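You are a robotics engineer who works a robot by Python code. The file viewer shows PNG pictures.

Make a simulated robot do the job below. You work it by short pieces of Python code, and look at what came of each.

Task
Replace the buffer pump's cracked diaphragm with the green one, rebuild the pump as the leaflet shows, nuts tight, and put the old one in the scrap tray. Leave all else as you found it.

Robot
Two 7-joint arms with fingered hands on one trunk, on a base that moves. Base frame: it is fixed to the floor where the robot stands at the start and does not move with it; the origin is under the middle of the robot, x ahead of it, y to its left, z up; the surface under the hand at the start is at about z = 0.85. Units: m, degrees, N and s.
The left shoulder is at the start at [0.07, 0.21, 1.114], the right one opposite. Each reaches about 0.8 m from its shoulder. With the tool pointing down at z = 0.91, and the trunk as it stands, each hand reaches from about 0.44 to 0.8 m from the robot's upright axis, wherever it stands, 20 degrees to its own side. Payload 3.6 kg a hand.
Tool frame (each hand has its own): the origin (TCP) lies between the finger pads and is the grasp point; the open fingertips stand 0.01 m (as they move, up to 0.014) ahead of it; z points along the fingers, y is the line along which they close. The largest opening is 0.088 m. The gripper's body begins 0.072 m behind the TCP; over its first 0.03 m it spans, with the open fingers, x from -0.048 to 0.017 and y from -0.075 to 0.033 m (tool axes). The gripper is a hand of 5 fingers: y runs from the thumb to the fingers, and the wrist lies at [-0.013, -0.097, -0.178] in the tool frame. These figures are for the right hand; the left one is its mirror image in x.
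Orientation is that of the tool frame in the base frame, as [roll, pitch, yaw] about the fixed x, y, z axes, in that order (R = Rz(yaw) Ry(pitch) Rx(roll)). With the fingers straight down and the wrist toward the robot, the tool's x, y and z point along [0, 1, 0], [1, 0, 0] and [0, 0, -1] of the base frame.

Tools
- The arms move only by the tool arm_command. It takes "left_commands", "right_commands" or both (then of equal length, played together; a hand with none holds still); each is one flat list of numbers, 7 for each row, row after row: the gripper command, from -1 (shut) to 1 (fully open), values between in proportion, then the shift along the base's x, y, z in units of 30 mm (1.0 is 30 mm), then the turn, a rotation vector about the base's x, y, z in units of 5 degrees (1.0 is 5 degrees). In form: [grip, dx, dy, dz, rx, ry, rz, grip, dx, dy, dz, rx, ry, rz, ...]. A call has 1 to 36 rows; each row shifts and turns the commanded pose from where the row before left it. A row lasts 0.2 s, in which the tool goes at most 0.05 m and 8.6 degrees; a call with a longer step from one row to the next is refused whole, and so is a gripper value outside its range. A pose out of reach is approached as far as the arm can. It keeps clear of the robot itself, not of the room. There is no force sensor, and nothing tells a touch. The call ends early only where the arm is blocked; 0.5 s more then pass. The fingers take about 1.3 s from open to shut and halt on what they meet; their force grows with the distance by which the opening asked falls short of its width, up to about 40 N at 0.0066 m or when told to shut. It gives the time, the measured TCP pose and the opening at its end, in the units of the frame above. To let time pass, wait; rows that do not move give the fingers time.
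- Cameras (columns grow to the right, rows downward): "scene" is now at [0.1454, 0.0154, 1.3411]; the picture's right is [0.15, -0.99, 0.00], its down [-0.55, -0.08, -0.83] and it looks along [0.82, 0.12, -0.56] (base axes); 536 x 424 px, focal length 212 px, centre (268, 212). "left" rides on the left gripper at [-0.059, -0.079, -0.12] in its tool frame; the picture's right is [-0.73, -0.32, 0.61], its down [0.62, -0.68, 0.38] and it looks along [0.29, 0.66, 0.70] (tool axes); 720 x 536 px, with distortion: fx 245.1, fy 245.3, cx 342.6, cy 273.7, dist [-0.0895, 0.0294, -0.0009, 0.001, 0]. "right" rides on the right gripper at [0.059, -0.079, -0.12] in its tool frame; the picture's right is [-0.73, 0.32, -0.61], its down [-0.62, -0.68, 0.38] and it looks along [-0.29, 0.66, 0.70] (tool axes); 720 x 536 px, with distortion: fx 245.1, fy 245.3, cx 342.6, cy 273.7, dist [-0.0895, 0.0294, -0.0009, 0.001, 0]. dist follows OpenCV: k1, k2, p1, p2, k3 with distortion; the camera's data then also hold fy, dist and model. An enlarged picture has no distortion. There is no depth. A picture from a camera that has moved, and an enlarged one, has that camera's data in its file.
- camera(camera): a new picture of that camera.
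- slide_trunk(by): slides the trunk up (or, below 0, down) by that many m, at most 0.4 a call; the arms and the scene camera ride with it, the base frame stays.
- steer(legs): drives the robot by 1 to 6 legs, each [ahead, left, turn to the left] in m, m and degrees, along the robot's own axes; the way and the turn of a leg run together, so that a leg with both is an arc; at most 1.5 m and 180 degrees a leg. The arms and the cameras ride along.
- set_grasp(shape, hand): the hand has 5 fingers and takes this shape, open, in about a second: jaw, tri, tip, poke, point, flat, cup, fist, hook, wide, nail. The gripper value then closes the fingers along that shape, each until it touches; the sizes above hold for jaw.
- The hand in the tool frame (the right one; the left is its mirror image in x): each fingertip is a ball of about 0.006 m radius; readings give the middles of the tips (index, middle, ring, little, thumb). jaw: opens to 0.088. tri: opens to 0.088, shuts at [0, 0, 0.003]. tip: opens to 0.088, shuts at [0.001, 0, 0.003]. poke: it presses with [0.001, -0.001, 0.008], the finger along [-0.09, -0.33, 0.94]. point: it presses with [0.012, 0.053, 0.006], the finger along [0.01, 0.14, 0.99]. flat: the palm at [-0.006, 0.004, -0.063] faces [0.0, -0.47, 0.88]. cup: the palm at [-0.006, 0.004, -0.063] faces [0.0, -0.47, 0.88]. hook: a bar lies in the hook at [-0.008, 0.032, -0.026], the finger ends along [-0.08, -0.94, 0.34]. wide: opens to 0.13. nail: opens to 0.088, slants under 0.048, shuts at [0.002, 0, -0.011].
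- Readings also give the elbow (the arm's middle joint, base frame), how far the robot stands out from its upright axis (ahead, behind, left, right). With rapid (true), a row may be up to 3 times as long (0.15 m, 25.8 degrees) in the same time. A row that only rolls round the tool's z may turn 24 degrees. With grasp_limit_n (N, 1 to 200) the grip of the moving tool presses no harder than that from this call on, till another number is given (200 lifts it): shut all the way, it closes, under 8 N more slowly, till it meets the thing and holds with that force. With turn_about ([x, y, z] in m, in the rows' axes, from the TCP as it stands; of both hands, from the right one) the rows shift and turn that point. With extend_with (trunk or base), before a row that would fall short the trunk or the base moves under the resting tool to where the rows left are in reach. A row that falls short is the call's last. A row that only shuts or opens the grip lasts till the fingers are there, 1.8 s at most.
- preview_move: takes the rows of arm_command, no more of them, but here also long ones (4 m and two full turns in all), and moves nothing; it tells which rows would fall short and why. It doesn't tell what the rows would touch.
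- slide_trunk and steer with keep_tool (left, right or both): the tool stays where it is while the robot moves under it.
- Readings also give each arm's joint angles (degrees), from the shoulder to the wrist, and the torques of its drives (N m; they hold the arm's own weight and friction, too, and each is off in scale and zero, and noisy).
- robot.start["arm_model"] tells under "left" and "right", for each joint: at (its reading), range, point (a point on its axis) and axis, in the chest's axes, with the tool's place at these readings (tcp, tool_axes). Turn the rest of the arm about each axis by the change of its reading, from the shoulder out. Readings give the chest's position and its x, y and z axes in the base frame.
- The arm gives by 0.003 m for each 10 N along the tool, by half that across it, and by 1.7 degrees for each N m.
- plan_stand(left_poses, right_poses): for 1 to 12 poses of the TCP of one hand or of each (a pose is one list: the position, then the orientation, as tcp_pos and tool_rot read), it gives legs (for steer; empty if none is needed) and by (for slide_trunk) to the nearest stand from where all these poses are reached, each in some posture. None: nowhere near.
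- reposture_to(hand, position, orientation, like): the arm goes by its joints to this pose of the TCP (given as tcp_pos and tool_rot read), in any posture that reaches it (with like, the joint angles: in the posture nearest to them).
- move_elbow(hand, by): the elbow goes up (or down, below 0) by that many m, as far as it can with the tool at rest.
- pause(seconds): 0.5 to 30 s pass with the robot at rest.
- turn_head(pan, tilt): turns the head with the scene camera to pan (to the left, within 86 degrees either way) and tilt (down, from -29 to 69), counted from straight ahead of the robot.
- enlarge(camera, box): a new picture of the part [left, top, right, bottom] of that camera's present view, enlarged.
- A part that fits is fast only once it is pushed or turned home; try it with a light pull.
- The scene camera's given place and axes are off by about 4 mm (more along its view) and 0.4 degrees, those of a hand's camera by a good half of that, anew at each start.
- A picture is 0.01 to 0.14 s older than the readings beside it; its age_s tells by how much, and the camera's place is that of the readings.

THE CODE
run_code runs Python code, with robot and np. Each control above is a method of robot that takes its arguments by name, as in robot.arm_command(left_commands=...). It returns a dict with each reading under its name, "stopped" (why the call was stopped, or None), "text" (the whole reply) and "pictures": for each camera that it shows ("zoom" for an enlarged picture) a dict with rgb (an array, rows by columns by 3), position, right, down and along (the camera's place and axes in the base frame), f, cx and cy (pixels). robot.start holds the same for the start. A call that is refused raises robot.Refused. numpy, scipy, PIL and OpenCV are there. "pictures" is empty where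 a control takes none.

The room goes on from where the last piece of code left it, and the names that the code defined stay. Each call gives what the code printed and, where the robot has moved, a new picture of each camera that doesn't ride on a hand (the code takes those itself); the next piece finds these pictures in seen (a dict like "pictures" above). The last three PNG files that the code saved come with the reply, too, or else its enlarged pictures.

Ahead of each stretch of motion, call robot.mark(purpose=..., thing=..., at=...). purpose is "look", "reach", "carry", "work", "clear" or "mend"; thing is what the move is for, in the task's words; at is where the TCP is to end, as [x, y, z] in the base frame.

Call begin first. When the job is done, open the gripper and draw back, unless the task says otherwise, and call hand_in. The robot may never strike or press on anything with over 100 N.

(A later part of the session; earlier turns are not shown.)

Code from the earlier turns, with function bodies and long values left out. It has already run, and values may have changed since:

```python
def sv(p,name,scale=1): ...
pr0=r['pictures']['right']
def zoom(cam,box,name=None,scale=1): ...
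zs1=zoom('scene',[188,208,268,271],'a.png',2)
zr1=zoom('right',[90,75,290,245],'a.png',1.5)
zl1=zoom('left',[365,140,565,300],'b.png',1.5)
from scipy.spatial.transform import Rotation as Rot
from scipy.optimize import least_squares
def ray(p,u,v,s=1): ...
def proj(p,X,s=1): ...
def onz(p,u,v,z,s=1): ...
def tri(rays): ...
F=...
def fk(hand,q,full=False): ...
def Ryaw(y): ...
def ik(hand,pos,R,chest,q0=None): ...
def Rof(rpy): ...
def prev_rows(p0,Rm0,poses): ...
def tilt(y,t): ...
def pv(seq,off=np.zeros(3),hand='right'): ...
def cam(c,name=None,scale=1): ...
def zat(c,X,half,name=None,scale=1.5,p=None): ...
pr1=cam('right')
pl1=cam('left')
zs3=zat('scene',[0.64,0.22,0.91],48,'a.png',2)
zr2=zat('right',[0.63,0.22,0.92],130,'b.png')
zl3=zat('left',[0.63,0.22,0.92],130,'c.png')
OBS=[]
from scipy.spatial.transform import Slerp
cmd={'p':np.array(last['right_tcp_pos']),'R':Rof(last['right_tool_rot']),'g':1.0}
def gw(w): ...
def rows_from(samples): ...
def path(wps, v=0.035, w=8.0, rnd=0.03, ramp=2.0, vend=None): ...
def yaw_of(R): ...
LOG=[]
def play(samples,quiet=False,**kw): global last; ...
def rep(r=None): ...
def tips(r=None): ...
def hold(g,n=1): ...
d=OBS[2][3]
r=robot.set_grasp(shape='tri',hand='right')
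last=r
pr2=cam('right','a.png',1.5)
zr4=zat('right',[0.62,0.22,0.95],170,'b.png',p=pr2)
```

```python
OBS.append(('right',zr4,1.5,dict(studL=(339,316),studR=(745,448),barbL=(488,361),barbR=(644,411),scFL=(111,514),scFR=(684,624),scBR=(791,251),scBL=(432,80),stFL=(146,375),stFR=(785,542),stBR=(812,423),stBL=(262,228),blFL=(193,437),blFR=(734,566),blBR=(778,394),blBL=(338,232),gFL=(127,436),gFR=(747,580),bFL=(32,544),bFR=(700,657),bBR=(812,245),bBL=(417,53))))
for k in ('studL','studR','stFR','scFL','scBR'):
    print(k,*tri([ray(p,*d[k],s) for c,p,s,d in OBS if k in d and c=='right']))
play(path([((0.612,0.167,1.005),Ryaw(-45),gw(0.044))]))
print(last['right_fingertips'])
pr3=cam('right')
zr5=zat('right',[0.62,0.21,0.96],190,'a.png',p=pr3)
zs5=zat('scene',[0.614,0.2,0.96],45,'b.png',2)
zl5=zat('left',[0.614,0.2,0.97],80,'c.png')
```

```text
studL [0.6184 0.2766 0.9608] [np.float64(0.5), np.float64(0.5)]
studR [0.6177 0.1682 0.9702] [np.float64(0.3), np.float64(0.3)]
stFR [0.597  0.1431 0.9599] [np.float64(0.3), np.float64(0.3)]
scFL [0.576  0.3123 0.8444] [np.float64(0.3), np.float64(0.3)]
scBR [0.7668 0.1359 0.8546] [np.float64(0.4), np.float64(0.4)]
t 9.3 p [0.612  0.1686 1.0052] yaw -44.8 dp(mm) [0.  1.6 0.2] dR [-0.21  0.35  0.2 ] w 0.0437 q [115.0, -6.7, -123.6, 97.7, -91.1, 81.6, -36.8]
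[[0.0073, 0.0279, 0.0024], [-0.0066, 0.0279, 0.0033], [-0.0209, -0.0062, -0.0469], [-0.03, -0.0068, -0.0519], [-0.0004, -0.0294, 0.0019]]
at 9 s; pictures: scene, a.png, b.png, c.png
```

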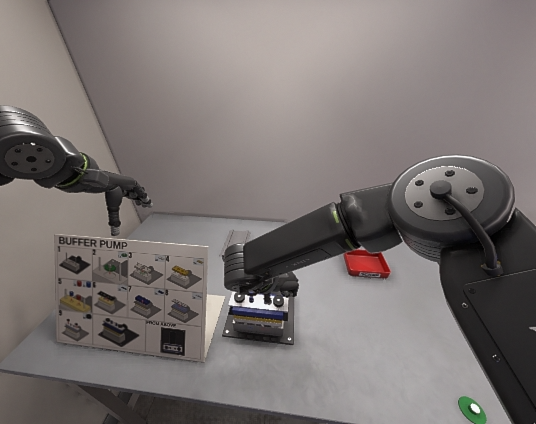

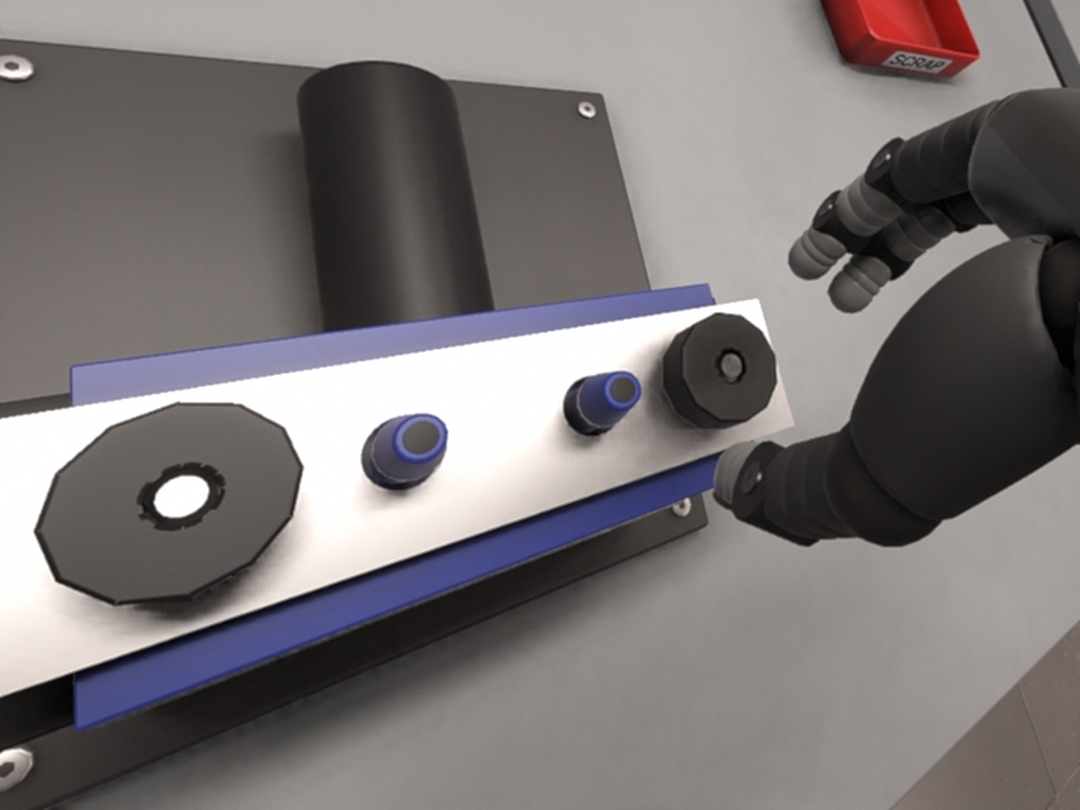

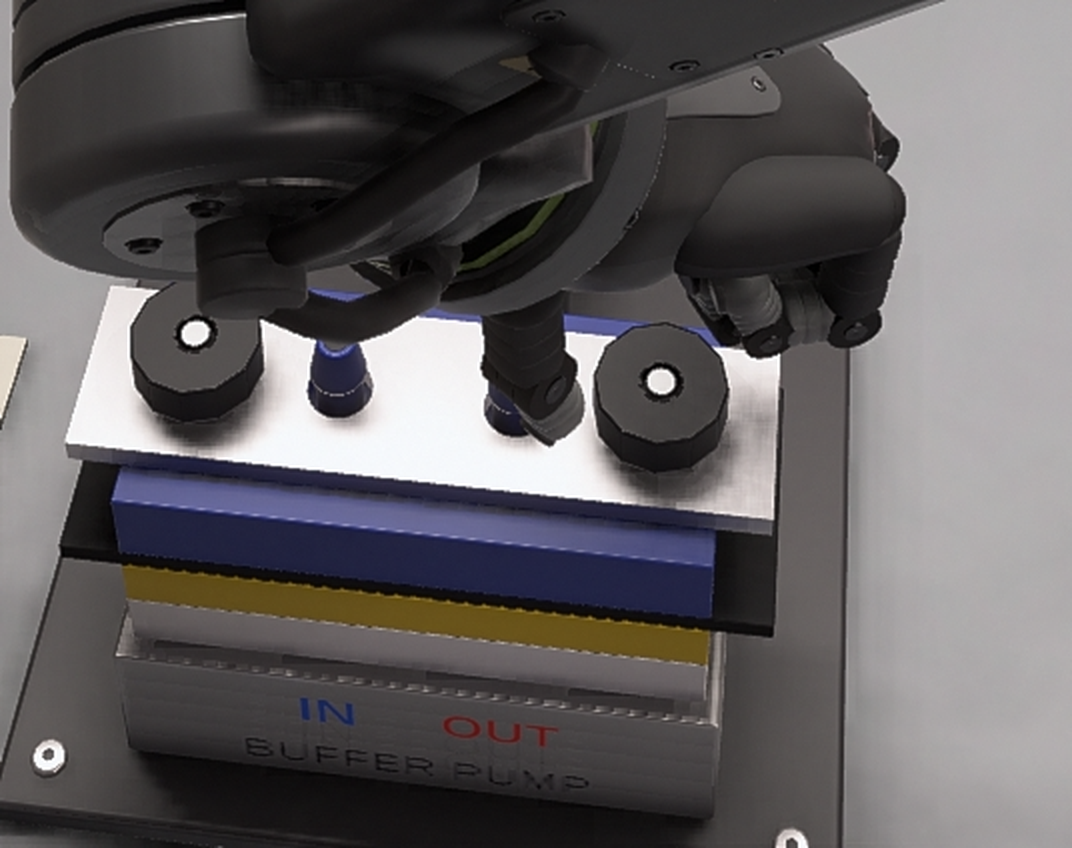

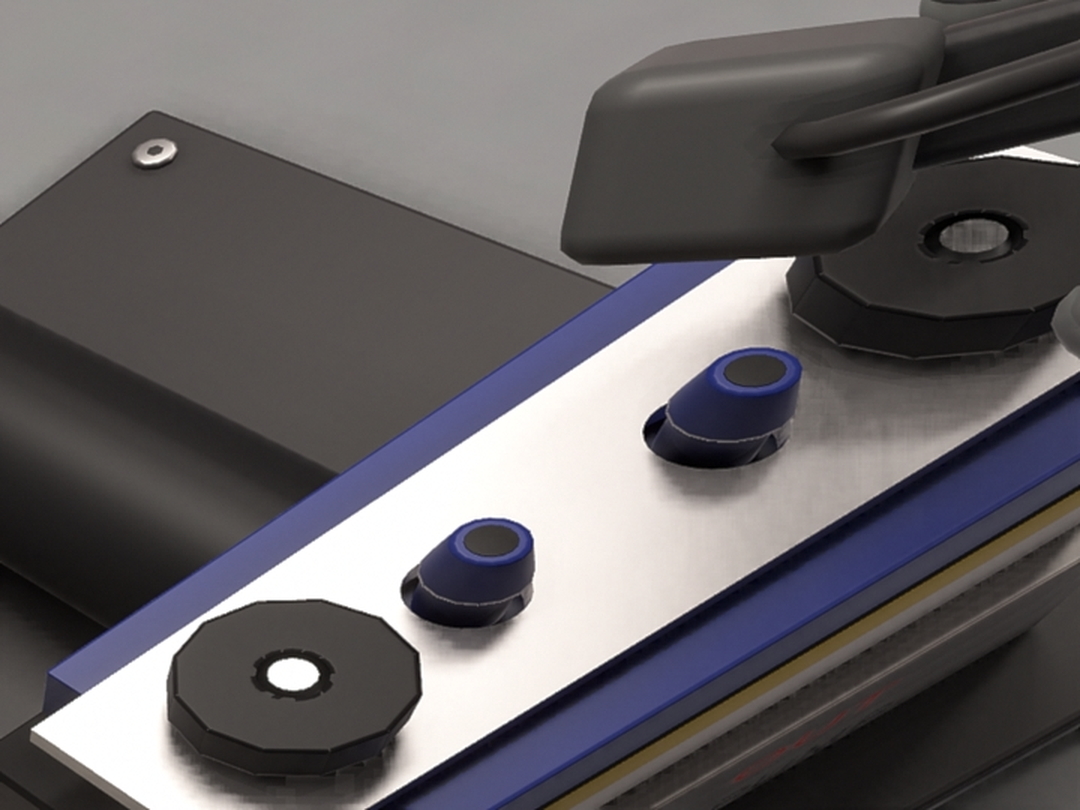

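```python
OBS.append(('right',zr5,1.5,dict(studL=(181,496),studR=(731,366),barbL=(419,437),barbR=(622,388),scBR=(587,109),scBL=(12,67),scFR=(682,507),stBR=(759,299),stFR=(794,426),blBL=(71,366),blBR=(709,284),blFL=(77,727),bBR=(603,94))))
OBS.append(('scene',zs5,2,dict(studL=(194,333),studR=(661,381),scFL=(48,756),stFL=(66,443),stFR=(773,519),stBR=(780,352),stBL=(110,287),blFL=(111,498),blFR=(714,563),gFL=(60,545),gFR=(774,625))))
OBS0=[]
for i,(c,p,s) in enumerate((('scene',zs1,2),('right',zr1,1.5),('left',zl1,1.5))):
    OBS0.append((c,p,s,{k:v[i] for k,v in F.items() if v[i]}))
def corr(p,e,extra=None):
    # e: shift (m) and turn (rad) in the camera's own axes
    M=np.array([p['right'],p['down'],p['along']]).T
    U,_,Vt=np.linalg.svd(M);M=U@Vt
    o=np.array(p['position'])+M@e[:3];M=M@Rot.from_rotvec(e[3:]).as_matrix()
    if extra is not None:
        Re=Rot.from_rotvec(extra[3:]).as_matrix();o=o+extra[:3];M=Re@M
    q=dict(p);q['position']=o;q['right'],q['down'],q['along']=M.T;return q
names=['x','y','yaw','sy','sz','by','bz','scy','scx0','scx1','scz','stx','sty','stz','blx','bly','blz','gx','gy','gz','bay','bax0','bax1','baz','ybz','wbz','hx','hy','hz']
init=dict(x=.614,y=.221,yaw=0,sy=.052,sz=.976,by=.02,bz=.98,scy=.087,scx0=-.039,scx1=.146,scz=.862,stx=.02,sty=.077,stz=.96,blx=.028,bly=.065,blz=.955,gx=.028,gy=.078,gz=.935,bay=.097,bax0=-.05,bax1=.157,baz=.86,ybz=.916,wbz=.9,hx=.034,hy=.068,hz=.9)
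def model(m):
    L=dict(studL=(0,m['sy'],m['sz']),studR=(0,-m['sy'],m['sz']),barbL=(0,m['by'],m['bz']),barbR=(0,-m['by'],m['bz']))
    for fb,sx in (('F',-1),('B',1)):
        for lr,sy in (('L',1),('R',-1)):
            L['sc'+fb+lr]=(m['scx0'] if sx<0 else m['scx1'],sy*m['scy'],m['scz'])
            L['b'+fb+lr]=(m['bax0'] if sx<0 else m['bax1'],sy*m['bay'],m['baz'])
            L['st'+fb+lr]=(sx*m['stx'],sy*m['sty'],m['stz']);L['bl'+fb+lr]=(sx*m['blx'],sy*m['bly'],m['blz']);L['g'+fb+lr]=(sx*m['gx'],sy*m['gy'],m['gz'])
            L['yb'+fb+lr]=(sx*m['blx'],sy*m['bly'],m['ybz']);L['wb'+fb+lr]=(sx*m['blx'],sy*m['bly'],m['wbz']);L['h'+fb+lr]=(sx*m['hx'],sy*m['hy'],m['hz'])
    Rz=Rot.from_euler('z',m['yaw']).as_matrix()
    return {k:Rz@np.array(v)+[m['x'],m['y'],0] for k,v in L.items()}
TIPOBS=[]
def BA(show=True):
    allobs=[(o,0) for o in OBS]+[(o,1) for o in OBS0];n=len(names);ci={'right':0,'scene':1,'left':2}
    def f(x,det=False):
        m=dict(zip(names,x[:n]));X=model(m);E=x[n:n+18].reshape(3,6);b=x[n+18:n+21];N=x[n+21:].reshape(-1,6);res=[];D=[]
        for i,((c,p,s,d),old) in enumerate(allobs):
            q=corr(p,E[ci[c]],N[i]);ks=list(d);Y=np.array([X[k] for k in ks])
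            if old: Y=Y@Rot.from_euler('z',b[2]).as_matrix().T+[b[0],b[1],0]
            e=(proj(q,Y,s)-np.array([d[k] for k in ks]))
            res.append(e.ravel()/1.5);D.append((c,float(np.sqrt((e**2).mean()))))
        for p,s,X3,uv in TIPOBS: res.append((proj(corr(p,E[0]),X3,s)[0]-uv)/3)
        res+=[(E/np.array([[.002]*3+[.004]*3,[.003,.003,.006]+[.007]*3,[.002]*3+[.004]*3])).ravel(),b/[.004,.004,.005],(N/np.array([.0005]*3+[.0012]*3)).ravel()]
        return D if det else np.concatenate(res)
    x0=np.r_[[init[k] for k in names],np.zeros(21+6*len(allobs))]
    s=least_squares(f,x0,x_scale=0.001,loss='soft_l1',f_scale=2)
    sd=np.sqrt(np.diag(np.linalg.inv(s.jac.T@s.jac)))
    global PM,CE
    PM=dict(zip(names,s.x[:n]));E=s.x[n:n+18].reshape(3,6);CE={c:E[i] for c,i in ci.items()}
    if show:
        print({k:round(float(v),4) for k,v in PM.items()});print('sd',sd[:5],'yaw deg',np.degrees(PM['yaw']));print(E*1000,s.x[n+18:n+21]);print(f(s.x,True));print(s.x[n+21:].reshape(-1,6)*1000)
BA()
X=model(PM);print(X['studL'],X['studR'])
print(proj(zr5,tips(),1.5),proj(corr(zr5,CE['right']),tips(),1.5))
zt5=zat('right',tips()[:2].mean(0),45,'a.png',p=pr3);print(proj(zt5,tips(),1.5),proj(corr(zt5,CE['right']),tips(),1.5), 0.006*zt5['f']*1.5/np.linalg.norm(tips()[0]-zt5['position']))
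```

```text
{'x': 0.6162, 'y': 0.2215, 'yaw': 0.0237, 'sy': 0.0519, 'sz': 0.976, 'by': 0.02, 'bz': 0.9793, 'scy': 0.0877, 'scx0': -0.0382, 'scx1': 0.1473, 'scz': 0.8608, 'stx': 0.0199, 'sty': 0.0778, 'stz': 0.9606, 'blx': 0.0284, 'bly': 0.0656, 'blz': 0.9549, 'gx': 0.0286, 'gy': 0.0794, 'gz': 0.9346, 'bay': 0.0988, 'bax0': -0.049, 'bax1': 0.1587, 'baz': 0.8574, 'ybz': 0.9158, 'wbz': 0.9006, 'hx': 0.0337, 'hy': 0.0691, 'hz': 0.9004}
sd [0.0009 0.0009 0.0025 0.0002 0.0017] yaw deg 1.3600799747987882
[[ -0.0309   0.5101   1.9662   3.9216   0.0618   1.6612]
 [  3.6681  -5.6906 -13.2864  -2.166    1.5962   5.0242]
 [ -0.1103  -0.4449   1.3789   1.5415  -2.5216   0.6063]] [-0.0002 -0.0012 -0.0002]
[('scene', 0.8987617331360626), ('right', 1.31643738261616), ('left', 1.015235263852246), ('right', 0.8437804580777083), ('right', 0.8769129981386091), ('scene', 0.8443790171201802), ('scene', 1.2226712434998013), ('right', 1.4728528038141646), ('left', 1.4490948575242797)]
[[ 0.139  -0.0193  0.1675  0.2333  0.1407  0.3368]
 [ 0.2626  0.3153  0.0027  0.3003 -0.4729 -0.322 ]
 [-0.0212 -0.2632 -0.07   -0.0556 -0.1711 -0.3664]
 [-0.1715  0.0956  0.5761 -0.5373  0.2185  0.3674]
 [-0.1848 -0.1665 -0.5302  0.348   0.4094  0.41  ]
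 [-0.0236  0.0238 -0.1155  0.3103  0.1715 -0.4551]
 [-0.0895 -0.09    0.0798 -0.4684 -0.2418 -0.0018]
 [-0.001  -0.1602 -0.1217  0.5074 -0.4216 -0.368 ]
 [ 0.0945  0.2763  0.0271  0.1948 -0.0457  0.3274]]
[0.6149 0.2734 0.976 ] [0.6174 0.1695 0.976 ]
[[ 814.5784  257.3024]
 [ 849.985   290.0034]
 [1022.4553  384.0281]
 [1075.2678  407.9854]
 [ 752.8913  474.0352]] [[ 814.661   258.2173]
 [ 850.5333  291.2892]
 [1026.367   386.1264]
 [1080.2137  410.4343]
 [ 752.3574  478.1584]]
[[ 460.5096  332.9063]
 [ 619.766   479.9926]
 [1395.5233  902.9082]
 [1633.0697 1010.6667]
 [ 183.046  1307.753 ]] [[ 460.8814  337.0213]
 [ 622.2319  485.7762]
 [1413.1181  912.3463]
 [1655.316  1021.6816]
 [ 180.6444 1326.2991]] 102.5188914475066
at 9 s; pictures: a.png
```

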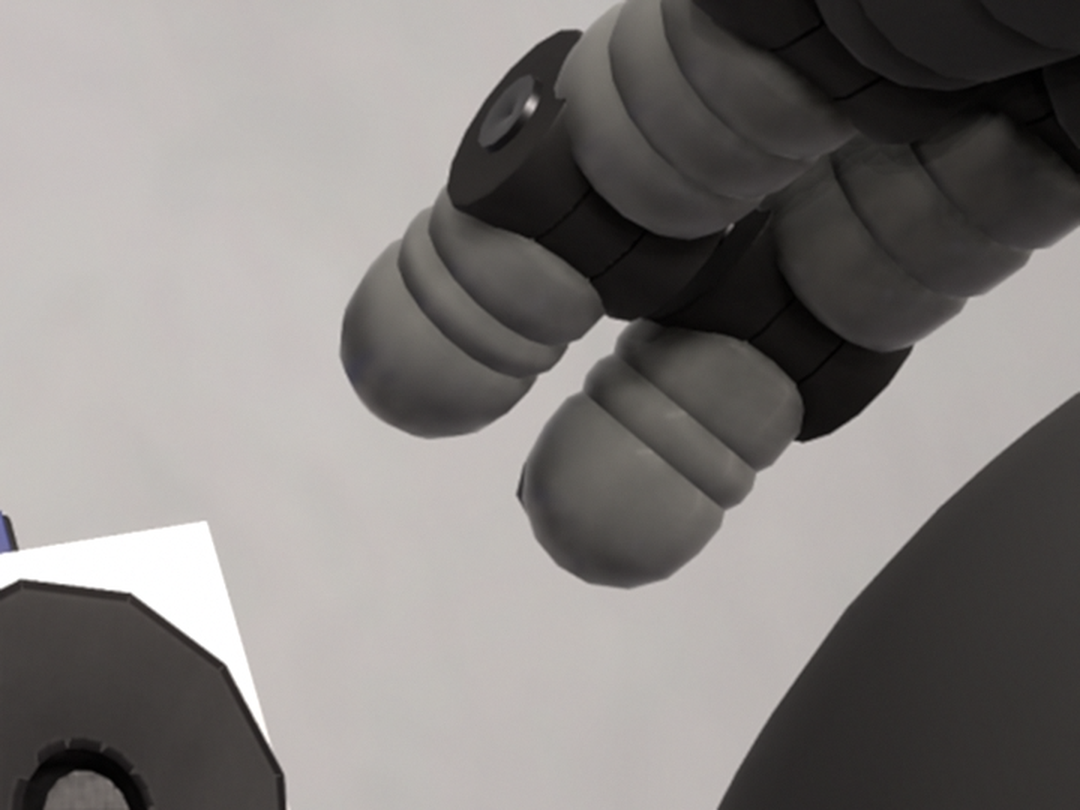

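```python
def C(p,c): return corr(p,CE[c])
V=np.array([(36,531),(52,475),(111,426),(177,404),(240,404),(287,430),(303,469),(294,517),(250,566),(185,598),(116,604),(58,581)],float)
q=C(zr5,'right')
for z in (0.974,0.976):
    Y=np.array([onz(q,u,v,z,1.5) for u,v in V]);c=Y.mean(0);print(z,c,np.linalg.norm(Y-c,axis=1).mean(),onz(q,181,496,0.976,1.5),np.round(np.degrees(np.arctan2(Y[:,1]-c[1],Y[:,0]-c[0]))%30,1))
q=C(zs5,'scene')
for z in (0.976,0.974,0.966,0.964,0.962,0.9606): print(z,proj(q,[X['studR'][0]-0.0148,X['studR'][1],z],2))
q=C(zs1,'scene')
print(proj(q,X['studR'],2))
for z in (0.976,0.974,0.966,0.964,0.962,0.9606): print(z,proj(q,[X['studR'][0]-0.0142,X['studR'][1]-0.0045,z],2))
```

```text
0.974 [0.6152 0.2735 0.974 ] 0.015071155567039746 [0.6152 0.2735 0.976 ] [ 0.8  2.   0.6  1.5  1.3 29.3  0.9  1.5  0.2  0.2  1.2  1.2]
0.976 [0.6149 0.2734 0.976 ] 0.01486875204409248 [0.6152 0.2735 0.976 ] [ 0.8  2.   0.6  1.5  1.3 29.3  0.9  1.5  0.2  0.2  1.2  1.2]
0.976 [[654.4472 442.6461]]
0.974 [[654.2212 448.1029]]
0.966 [[653.3264 469.706 ]]
0.964 [[653.1051 475.0514]]
0.962 [[652.8846 480.3749]]
0.9606 [[652.7308 484.0884]]
[[675.7647 217.1064]]
0.976 [[678.9951 258.3457]]
0.974 [[679.7364 265.6654]]
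0.966 [[682.6747 294.6787]]
0.964 [[683.4026 301.8664]]
0.962 [[684.1279 309.0282]]
0.9606 [[684.6341 314.0261]]
at 9 s; pictures: none, as the robot has not moved
```

```python
SL=X['studL'].copy();SR=X['studR'].copy()
bias=np.array([0.0,0.0016,0.0002])
def T(p): return np.array(p,float)-bias
robot.mark(purpose='reach',thing='right nut',at=[SR[0],SR[1],0.9735])
play(path([(T([SR[0],SR[1],0.992]),Ryaw(-49),gw(0.044)),(T([SR[0],SR[1],0.9735]),Ryaw(-50),gw(0.044))],v=0.012,rnd=0.008))
print(last['right_fingertips'],last['right_joint torques'])
za=zat('right',[SR[0],SR[1],0.972],70,'a.png')
```

```text
t 10.8 p [0.6188 0.1709 0.9739] yaw -50.0 dp(mm) [1.4 3.  0.6] dR [-0.4   0.32  0.  ] w 0.0437 q [110.8, -9.8, -126.6, 92.6, -90.4, 81.2, -33.4]
[[0.0073, 0.0279, 0.0024], [-0.0066, 0.0279, 0.0033], [-0.0209, -0.0062, -0.0469], [-0.03, -0.0068, -0.0519], [-0.0004, -0.0294, 0.0019]] [12.7, 1.96, 3.2, -1.74, -0.38, 0.38, -0.02]
at 11 s; pictures: scene, a.png
```

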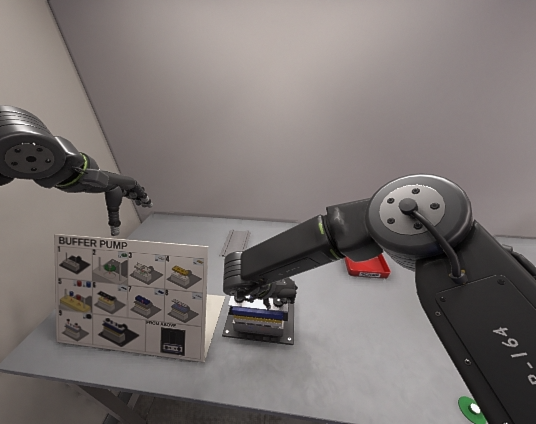

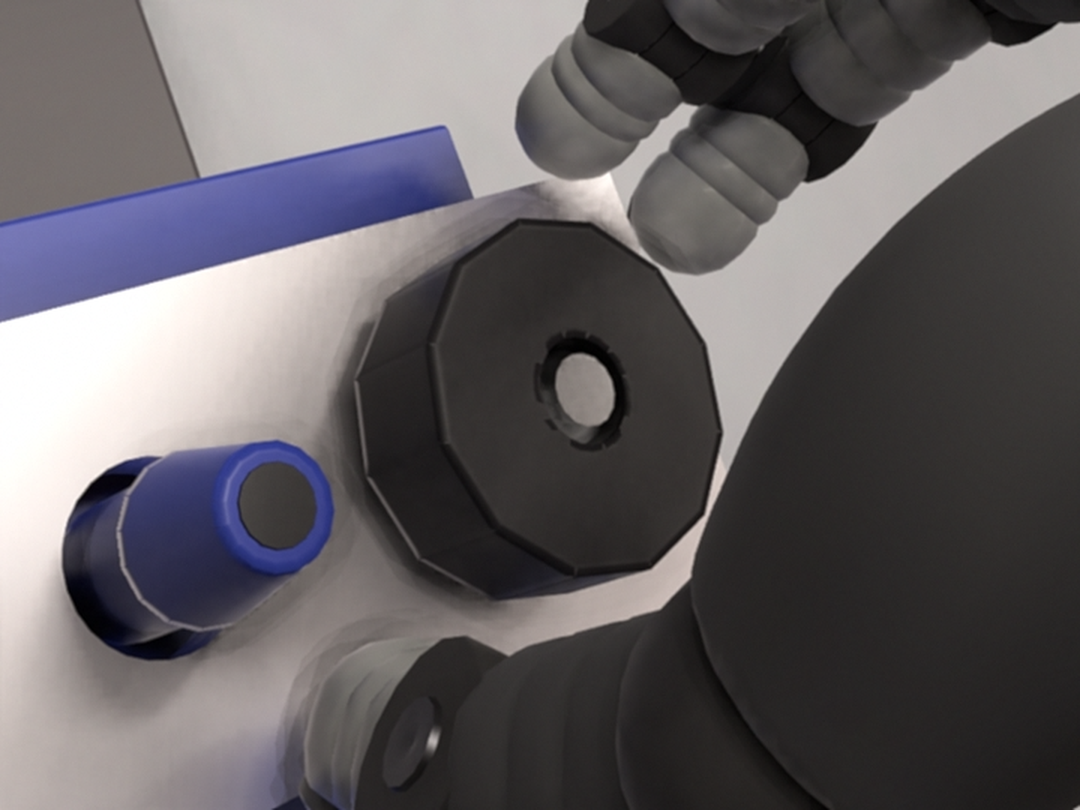

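```python
def totool(Xw,r=None):
    r=r or last; return (np.array(Xw)-np.array(r['right_tcp_pos']))@Rof(r['right_tool_rot'])
q=C(za,'right');print(proj(q,SR,1.5),onz(q,585,388,0.976,1.5),totool(onz(q,585,388,0.976,1.5)))
print(proj(q,X['barbR'],1.5),onz(q,276,505,0.9793,1.5),X['barbR'])
print(proj(q,tips(),1.5))
def camtool(p,r=None):
    r=r or last;R=Rof(r['right_tool_rot']);return totool(p['position'],r),np.array([p['right'],p['down'],p['along']])@R
print(camtool(za))
for r_,p_ in ((LOG[0],zr4),(LOG[1],zr5)): print(camtool(p_,r_))
```

```text
[[573.0861 392.0915]] [0.6174 0.1682 0.976 ] [-0.0028  0.0012 -0.0021]
[[264.3274 508.6168]] [0.6166 0.2006 0.9793] [0.6166 0.2015 0.9793]
[[ 571.2863  100.5726]
 [ 674.5903  195.5763]
 [1168.7505  462.1758]
 [1323.0445  531.8281]
 [ 386.2235  726.7659]]
(array([ 0.0577, -0.079 , -0.1198]), array([[-0.7265,  0.325 , -0.6055],
       [-0.6239, -0.6815,  0.3828],
       [-0.2882,  0.6558,  0.6978]]))
(array([ 0.0593, -0.0789, -0.1189]), array([[-0.7273,  0.3251, -0.6043],
       [-0.623 , -0.6819,  0.3831],
       [-0.2874,  0.6552,  0.6987]]))
(array([ 0.0603, -0.0794, -0.1196]), array([[-0.7258,  0.3234, -0.6071],
       [-0.6242, -0.6804,  0.3838],
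       [-0.289 ,  0.6575,  0.6958]]))
at 11 s; pictures: none, as the robot has not moved
```

```python
MC=np.array([[-0.7265,0.3245,-0.6056],[-0.6237,-0.6813,0.3832],[-0.2882,0.6562,0.6974]]);U,_,Vt=np.linalg.svd(MC);MC=U@Vt
MP=np.array([0.059,-0.079,-0.120])
def tcp_from_cam(p):
    M=np.array([p['right'],p['down'],p['along']]).T;U,_,Vt=np.linalg.svd(M);M=U@Vt
    R=M@MC;return np.array(p['position'])-R@MP,R
def tcp_from_fk(r):
    t,R=fk('right',r['right_joint angles']);A=np.array(r['chest axes']).T
    return np.array(r['chest position'])+A@t,A@R
for r_,p_,c_,y_ in ((robot.start,pr0,None,0),(LOG[0],zr4,(0.607,0.162,1.07),-15),(LOG[1],zr5,(0.612,0.167,1.005),-45),(LOG[2],za,cmd['p'],-50)):
    t,R=tcp_from_cam(p_);c_=np.array(c_ if c_ is not None else r_['right_tcp_pos'])
    print('cam',(t-c_)*1000,np.degrees(Rot.from_matrix(R@Ryaw(y_).T).as_rotvec()),'read',(r_['right_tcp_pos']-c_)*1000,'fk',(tcp_from_fk(r_)[0]-c_)*1000,r_['chest position'],r_['robot x, y, heading'])
print(tcp_from_cam(pr1)[0])
```

```text
cam [-1.0377 -0.5149  1.3142] [-0.1923  0.0614 -0.009 ] read [0. 0. 0.] fk [-2.6739 -0.2651  0.4716] [0.002, 0.0017, 1.1131] [0.0009, -0.0012, 0.1]
cam [ 1.1635  3.0889 -1.5281] [-0.3221  0.0608  0.1865] read [ 1.1  2.7 -0.2] fk [ 0.1768  2.0259 -0.2496] [0.1528, 0.1413, 1.2316] [0.1523, 0.1399, -0.4]
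cam [0.7142 2.5581 0.0023] [-0.3402  0.3242  0.2046] read [0.  1.6 0.2] fk [-0.408   2.2607  0.8084] [0.1525, 0.1419, 1.2339] [0.1523, 0.1399, -0.4]
cam [0.3656 2.1264 0.4155] [-0.3751  0.3457  0.0072] read [1.3918 2.9513 0.6   ] fk [-0.9502  2.8689  0.8611] [0.1525, 0.142, 1.2339] [0.1523, 0.1399, -0.5]
[0.5544 0.1161 1.2455]
at 11 s; pictures: none, as the robot has not moved
```

```python
bias=np.array([0.0006,0.0028,0.0001])
robot.mark(purpose='work',thing='right nut',at=[SR[0],SR[1],0.9735])
c=T([SR[0],SR[1],0.9735])
play([(c,Ryaw(-50),gw(0.036)),(c,Ryaw(-50),gw(0.028)),(c,Ryaw(-50),gw(0.018))]+[(c,Ryaw(-50),gw(0.018))]*2)
print(last['right_fingertips'],last['right_joint torques'])
zb=zat('right',[SR[0],SR[1],0.972],70,'a.png')
def roll(y1,g,step=14):
    y0=yaw_of(cmd['R']);n=int(np.ceil(abs(y1-y0)/step+0.8));k=np.arange(n)+0.5
    sp=np.minimum(1,np.minimum(k,n-k)/1.0);ys=y0+(y1-y0)*np.cumsum(sp)/sp.sum()
    return [(cmd['p'].copy(),Ryaw(y),g) for y in ys]
play(roll(0,gw(0.018),10))
print(last['right_fingertips'],last['right_joint torques'])
zc=zat('right',[SR[0],SR[1],0.972],70,'b.png')
```

```text
t 12.7 p [0.6179 0.1706 0.9724] yaw -50.0 dp(mm) [ 1.1  3.9 -1. ] dR [-0.4   0.32  0.  ] w 0.0203 q [110.9, -9.6, -126.7, 92.8, -90.5, 81.2, -33.2]
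[[0.007, 0.0167, 0.0028], [-0.0071, 0.0165, 0.0028], [-0.0209, -0.0061, -0.0541], [-0.0294, -0.0066, -0.0575], [0.0018, -0.0175, 0.0021]] [12.74, 2.69, 2.36, -2.18, -0.24, 1.01, -0.14]
t 14.6 p [0.6174 0.1706 0.9726] yaw 0.2 dp(mm) [ 0.6  3.9 -0.8] dR [-0.1 -0.   0.2] w 0.021 q [108.8, 7.1, -123.8, 111.5, -123.0, 65.7, -63.1]
[[0.0078, 0.0163, 0.0035], [-0.008, 0.017, 0.0026], [-0.021, -0.0037, -0.055], [-0.0308, -0.0051, -0.0588], [0.0003, -0.0171, 0.0018]] [12.51, 2.34, 3.03, -1.34, -0.44, 0.64, -0.15]
at 15 s; pictures: scene, a.png, b.png
```

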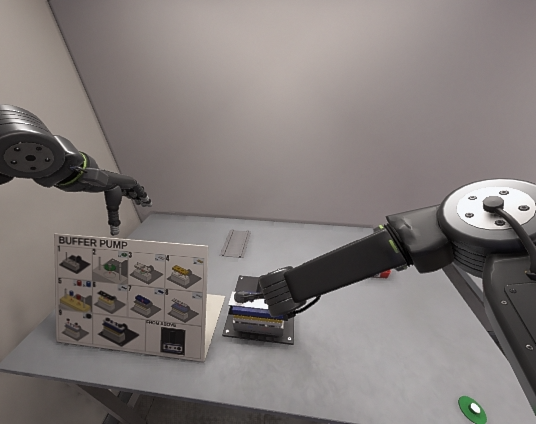

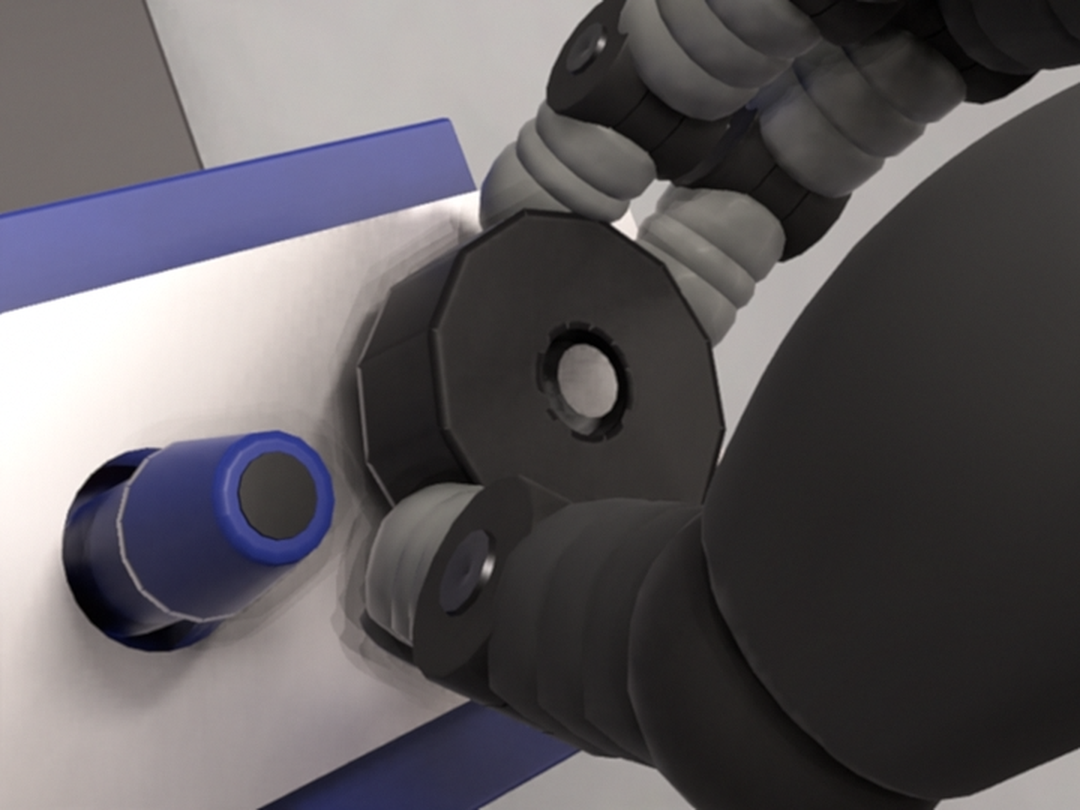

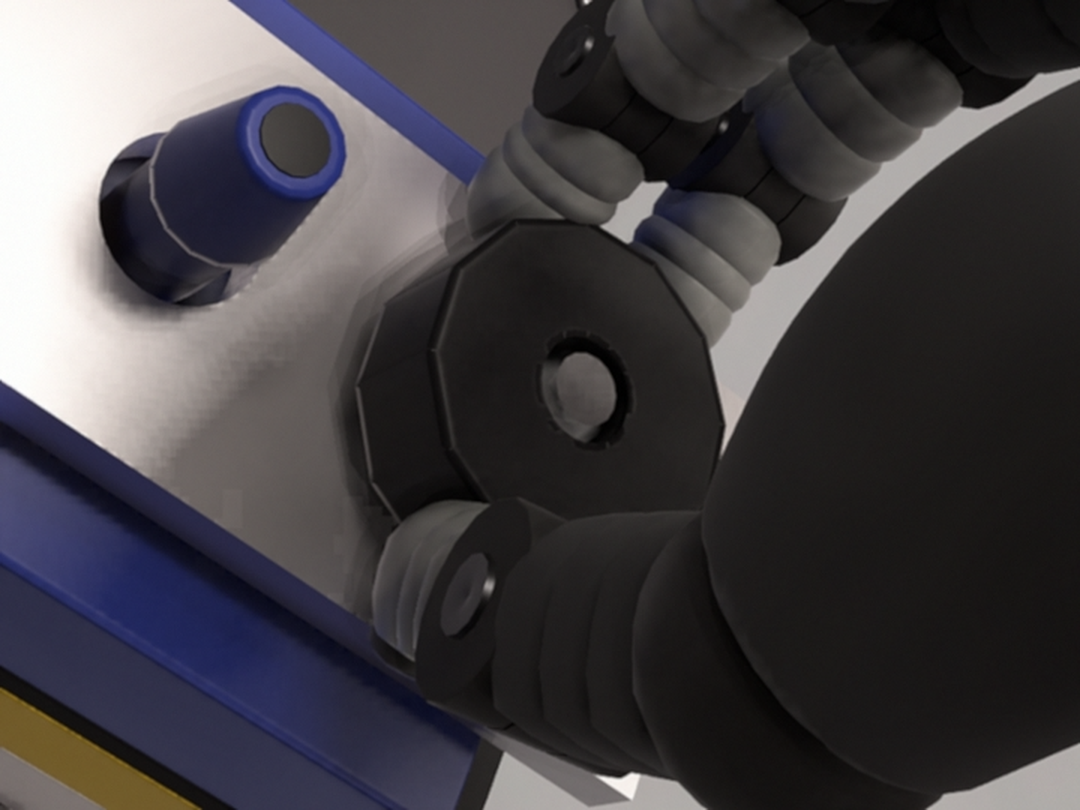

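```python
GO=gw(0.038);GC=gw(0.016)
play(roll(50,GC,14))
print(last['right_fingertips'],last['right_joint torques'])
zat('right',[SR[0],SR[1],0.972],70,'a.png')
play(hold(GO))
play(roll(-50,GO,20))
zd=zat('right',[SR[0],SR[1],0.972],70,'b.png')
play(hold(GC))
play(roll(50,GC,16))
print(last['right_fingertips'],last['right_joint torques'])
ze=zat('right',[SR[0],SR[1],0.972],70,'c.png')
turned={'R':200,'L':0}
```

```text
t 16.2 p [0.6165 0.17   0.9738] yaw 50.0 dp(mm) [-0.3  3.3  0.4] dR [-0.14 -0.01 -0.  ] w 0.02 q [109.3, 19.1, -127.1, 111.0, -122.9, 29.9, -115.5]
[[0.0069, 0.0148, 0.0034], [-0.0083, 0.0166, 0.0023], [-0.021, -0.0037, -0.055], [-0.0308, -0.0051, -0.0588], [0.0006, -0.0166, 0.0027]] [13.97, 0.41, 4.43, -2.52, -0.52, -0.03, -0.11]
t 17.9 p [0.6189 0.1706 0.9733] yaw 50.0 dp(mm) [ 2.1  3.9 -0.1] dR [-0.14 -0.01 -0.  ] w 0.0389 q [109.3, 18.9, -127.1, 110.8, -122.7, 29.8, -115.6]
t 19.7 p [0.618  0.1707 0.9735] yaw -50.1 dp(mm) [1.2 4.  0.1] dR [ 0.02  0.28 -0.1 ] w 0.0389 q [110.5, -9.5, -126.4, 92.7, -90.8, 81.4, -33.0]
t 21.2 p [0.6199 0.1712 0.972 ] yaw -49.8 dp(mm) [ 3.1  4.5 -1.4] dR [-0.13  0.15  0.2 ] w 0.0209 q [110.6, -9.5, -126.5, 92.7, -91.0, 81.3, -33.1]
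t 23.4 p [0.6163 0.1694 0.974 ] yaw 50.0 dp(mm) [-0.5  2.7  0.6] dR [-0.29  0.12 -0.  ] w 0.0157 q [110.1, 18.0, -128.5, 110.8, -123.4, 28.8, -113.9]
[[0.0078, 0.0118, 0.0022], [-0.0066, 0.0141, 0.0028], [-0.021, -0.0032, -0.0556], [-0.0315, -0.0048, -0.0595], [0.0004, -0.013, 0.0023]] [14.57, 2.18, 3.76, -3.65, -0.59, 0.58, -0.16]
at 23 s; pictures: scene, a.png, b.png, c.png
```

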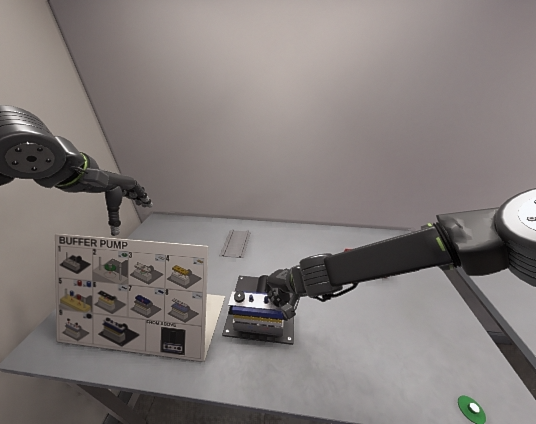

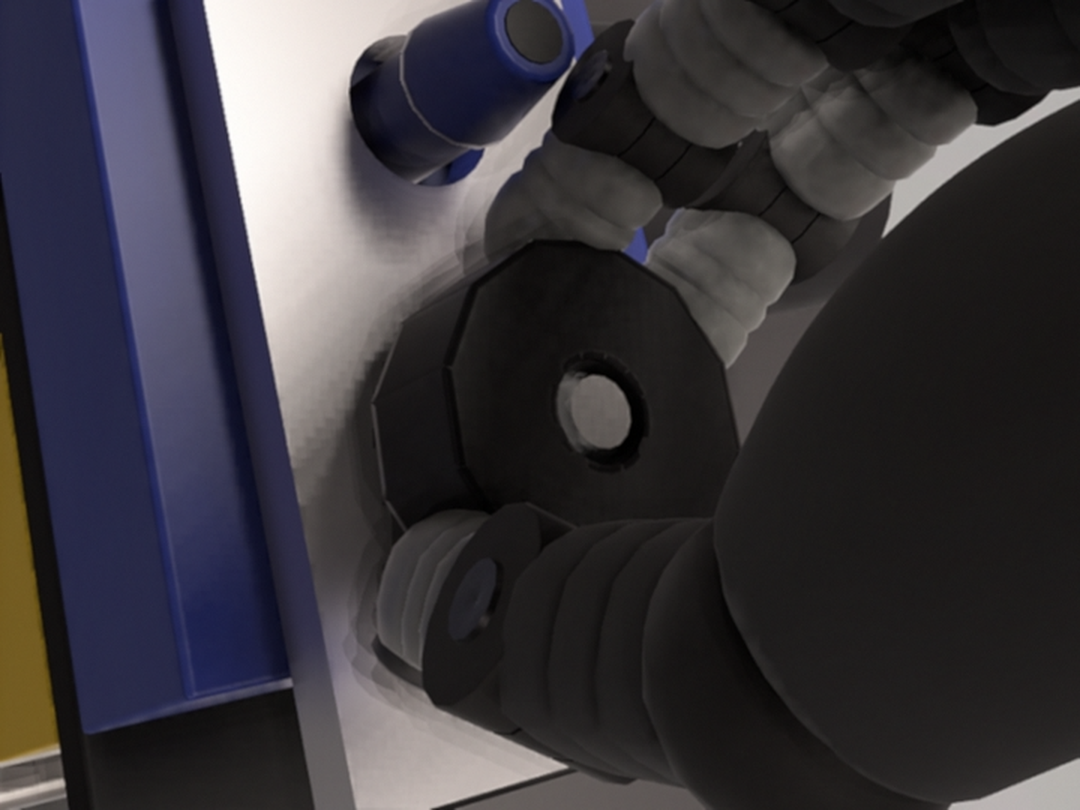

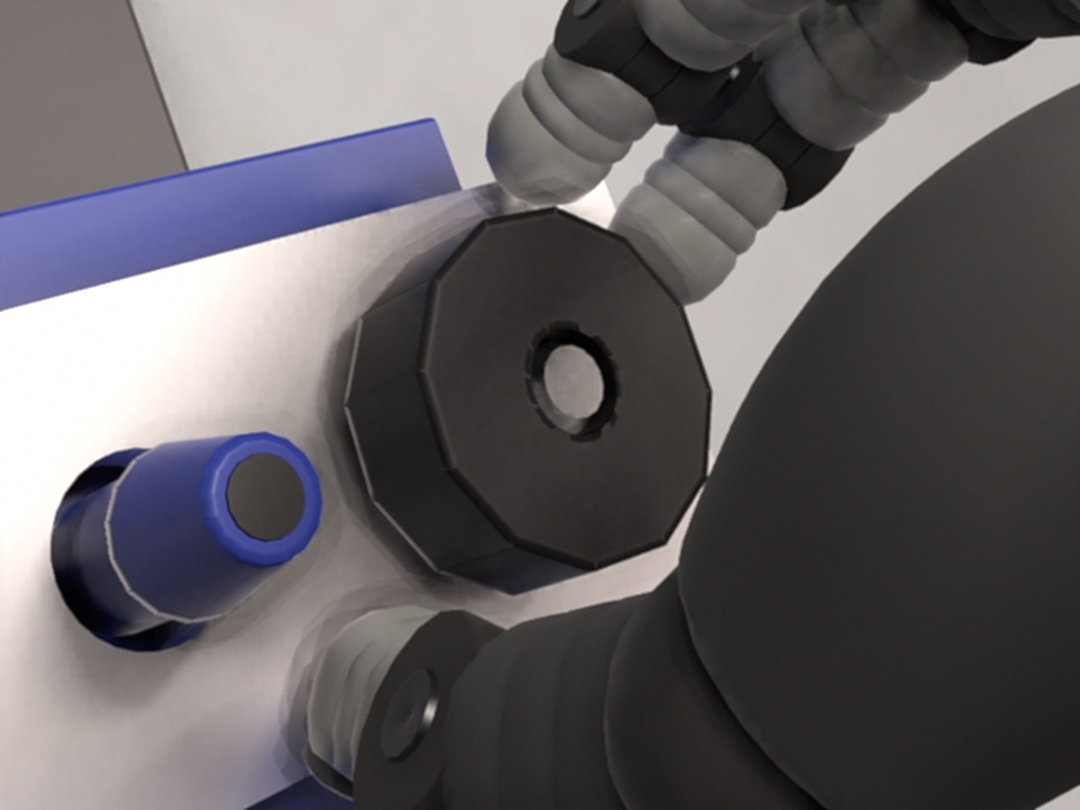

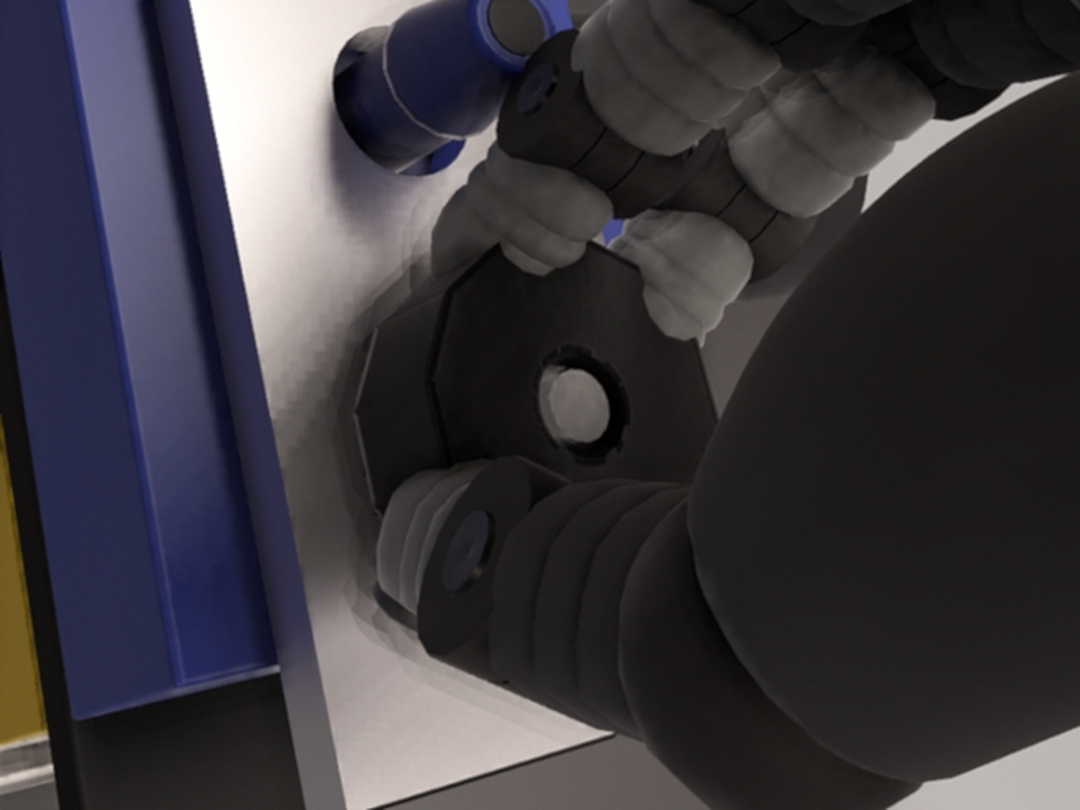

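```python
def nutfit(p,V,stud,s=1.5):
    q=C(p,'right');S=onz(q,*stud,0.976,s)
    def f(x):
        Y=np.array([onz(q,u,v,x[0],s) for u,v in V]);d=Y[:,:2]-S[:2];a=np.arctan2(d[:,1],d[:,0]);ph=np.angle(np.exp(12j*a).mean())/12
        a2=ph+np.round((a-ph)/(np.pi/6))*np.pi/6
        return ((d-x[1]*np.c_[np.cos(a2),np.sin(a2)]).ravel()*1000,np.degrees(ph))
    r=least_squares(lambda x:f(x)[0],[0.977,0.015],x_scale=1e-3);return r.x,f(r.x)[1],S,np.abs(r.fun).max()
print(nutfit(za,[(518,220),(591,224),(657,265),(707,345),(721,433),(705,513),(653,569),(576,575),(494,528),(442,443),(430,344),(456,262)],(585,388)))
print(nutfit(zd,[(555,208),(627,238),(685,305),(711,392),(708,476),(668,543),(597,568),(511,541),(450,470),(421,372),(432,280),(484,222)],(574,382)))
GC=gw(0.019)
play(hold(GO)+roll(-50,GO,20),grasp_limit_n=12)
play(hold(GC)+roll(50,GC,16)); print(last['right_fingertips'])
play(hold(GO)+roll(-50,GO,20))
turned['R']+=100
zf=zat('right',[SR[0],SR[1],0.972],70,'a.png')
play(hold(GC)+roll(50,GC,16)); print(last['right_fingertips'])
zg=zat('right',[SR[0],SR[1],0.972],70,'b.png')
turned['R']+=100
zat('scene',[SR[0],SR[1],0.97],30,'c.png',2)
```

```text
(array([0.9757, 0.015 ]), np.float64(1.4109031903959923), array([0.6174, 0.1682, 0.976 ]), np.float64(0.28324646107202184))
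(array([0.9761, 0.0149]), np.float64(12.406166116441732), array([0.618 , 0.1692, 0.976 ]), np.float64(0.3896235201924416))
t 26.5 p [0.6186 0.1701 0.9734] yaw -49.8 dp(mm) [1.8 3.4 0. ] dR [-0.04  0.36  0.2 ] w 0.0386 q [111.2, -9.5, -126.7, 93.1, -90.4, 80.7, -33.2]
t 29.7 p [0.6164 0.1695 0.9742] yaw 50.3 dp(mm) [-0.4  2.8  0.8] dR [-0.29  0.12  0.3 ] w 0.022 q [111.3, 17.6, -129.4, 110.9, -123.0, 27.9, -113.6]
[[0.0088, 0.0162, 0.0027], [-0.0082, 0.017, 0.0028], [-0.021, -0.0046, -0.0536], [-0.0307, -0.0058, -0.0582], [0.0006, -0.0166, 0.0025]]
t 32.8 p [0.6171 0.171  0.9739] yaw -49.9 dp(mm) [0.3 4.3 0.5] dR [0.29 0.12 0.1 ] w 0.0374 q [111.2, -9.4, -126.5, 93.3, -90.4, 80.8, -32.9]
t 36.1 p [0.6173 0.1699 0.9734] yaw 50.3 dp(mm) [0.5 3.2 0. ] dR [-0.29  0.12  0.3 ] w 0.0228 q [111.0, 17.6, -129.4, 110.8, -123.8, 27.9, -113.1]
[[0.0089, 0.0162, 0.0028], [-0.0082, 0.0173, 0.0036], [-0.0206, -0.0047, -0.0548], [-0.0306, -0.0047, -0.0589], [0.0011, -0.0175, 0.0021]]
at 36 s; pictures: scene, a.png, b.png, c.png
```

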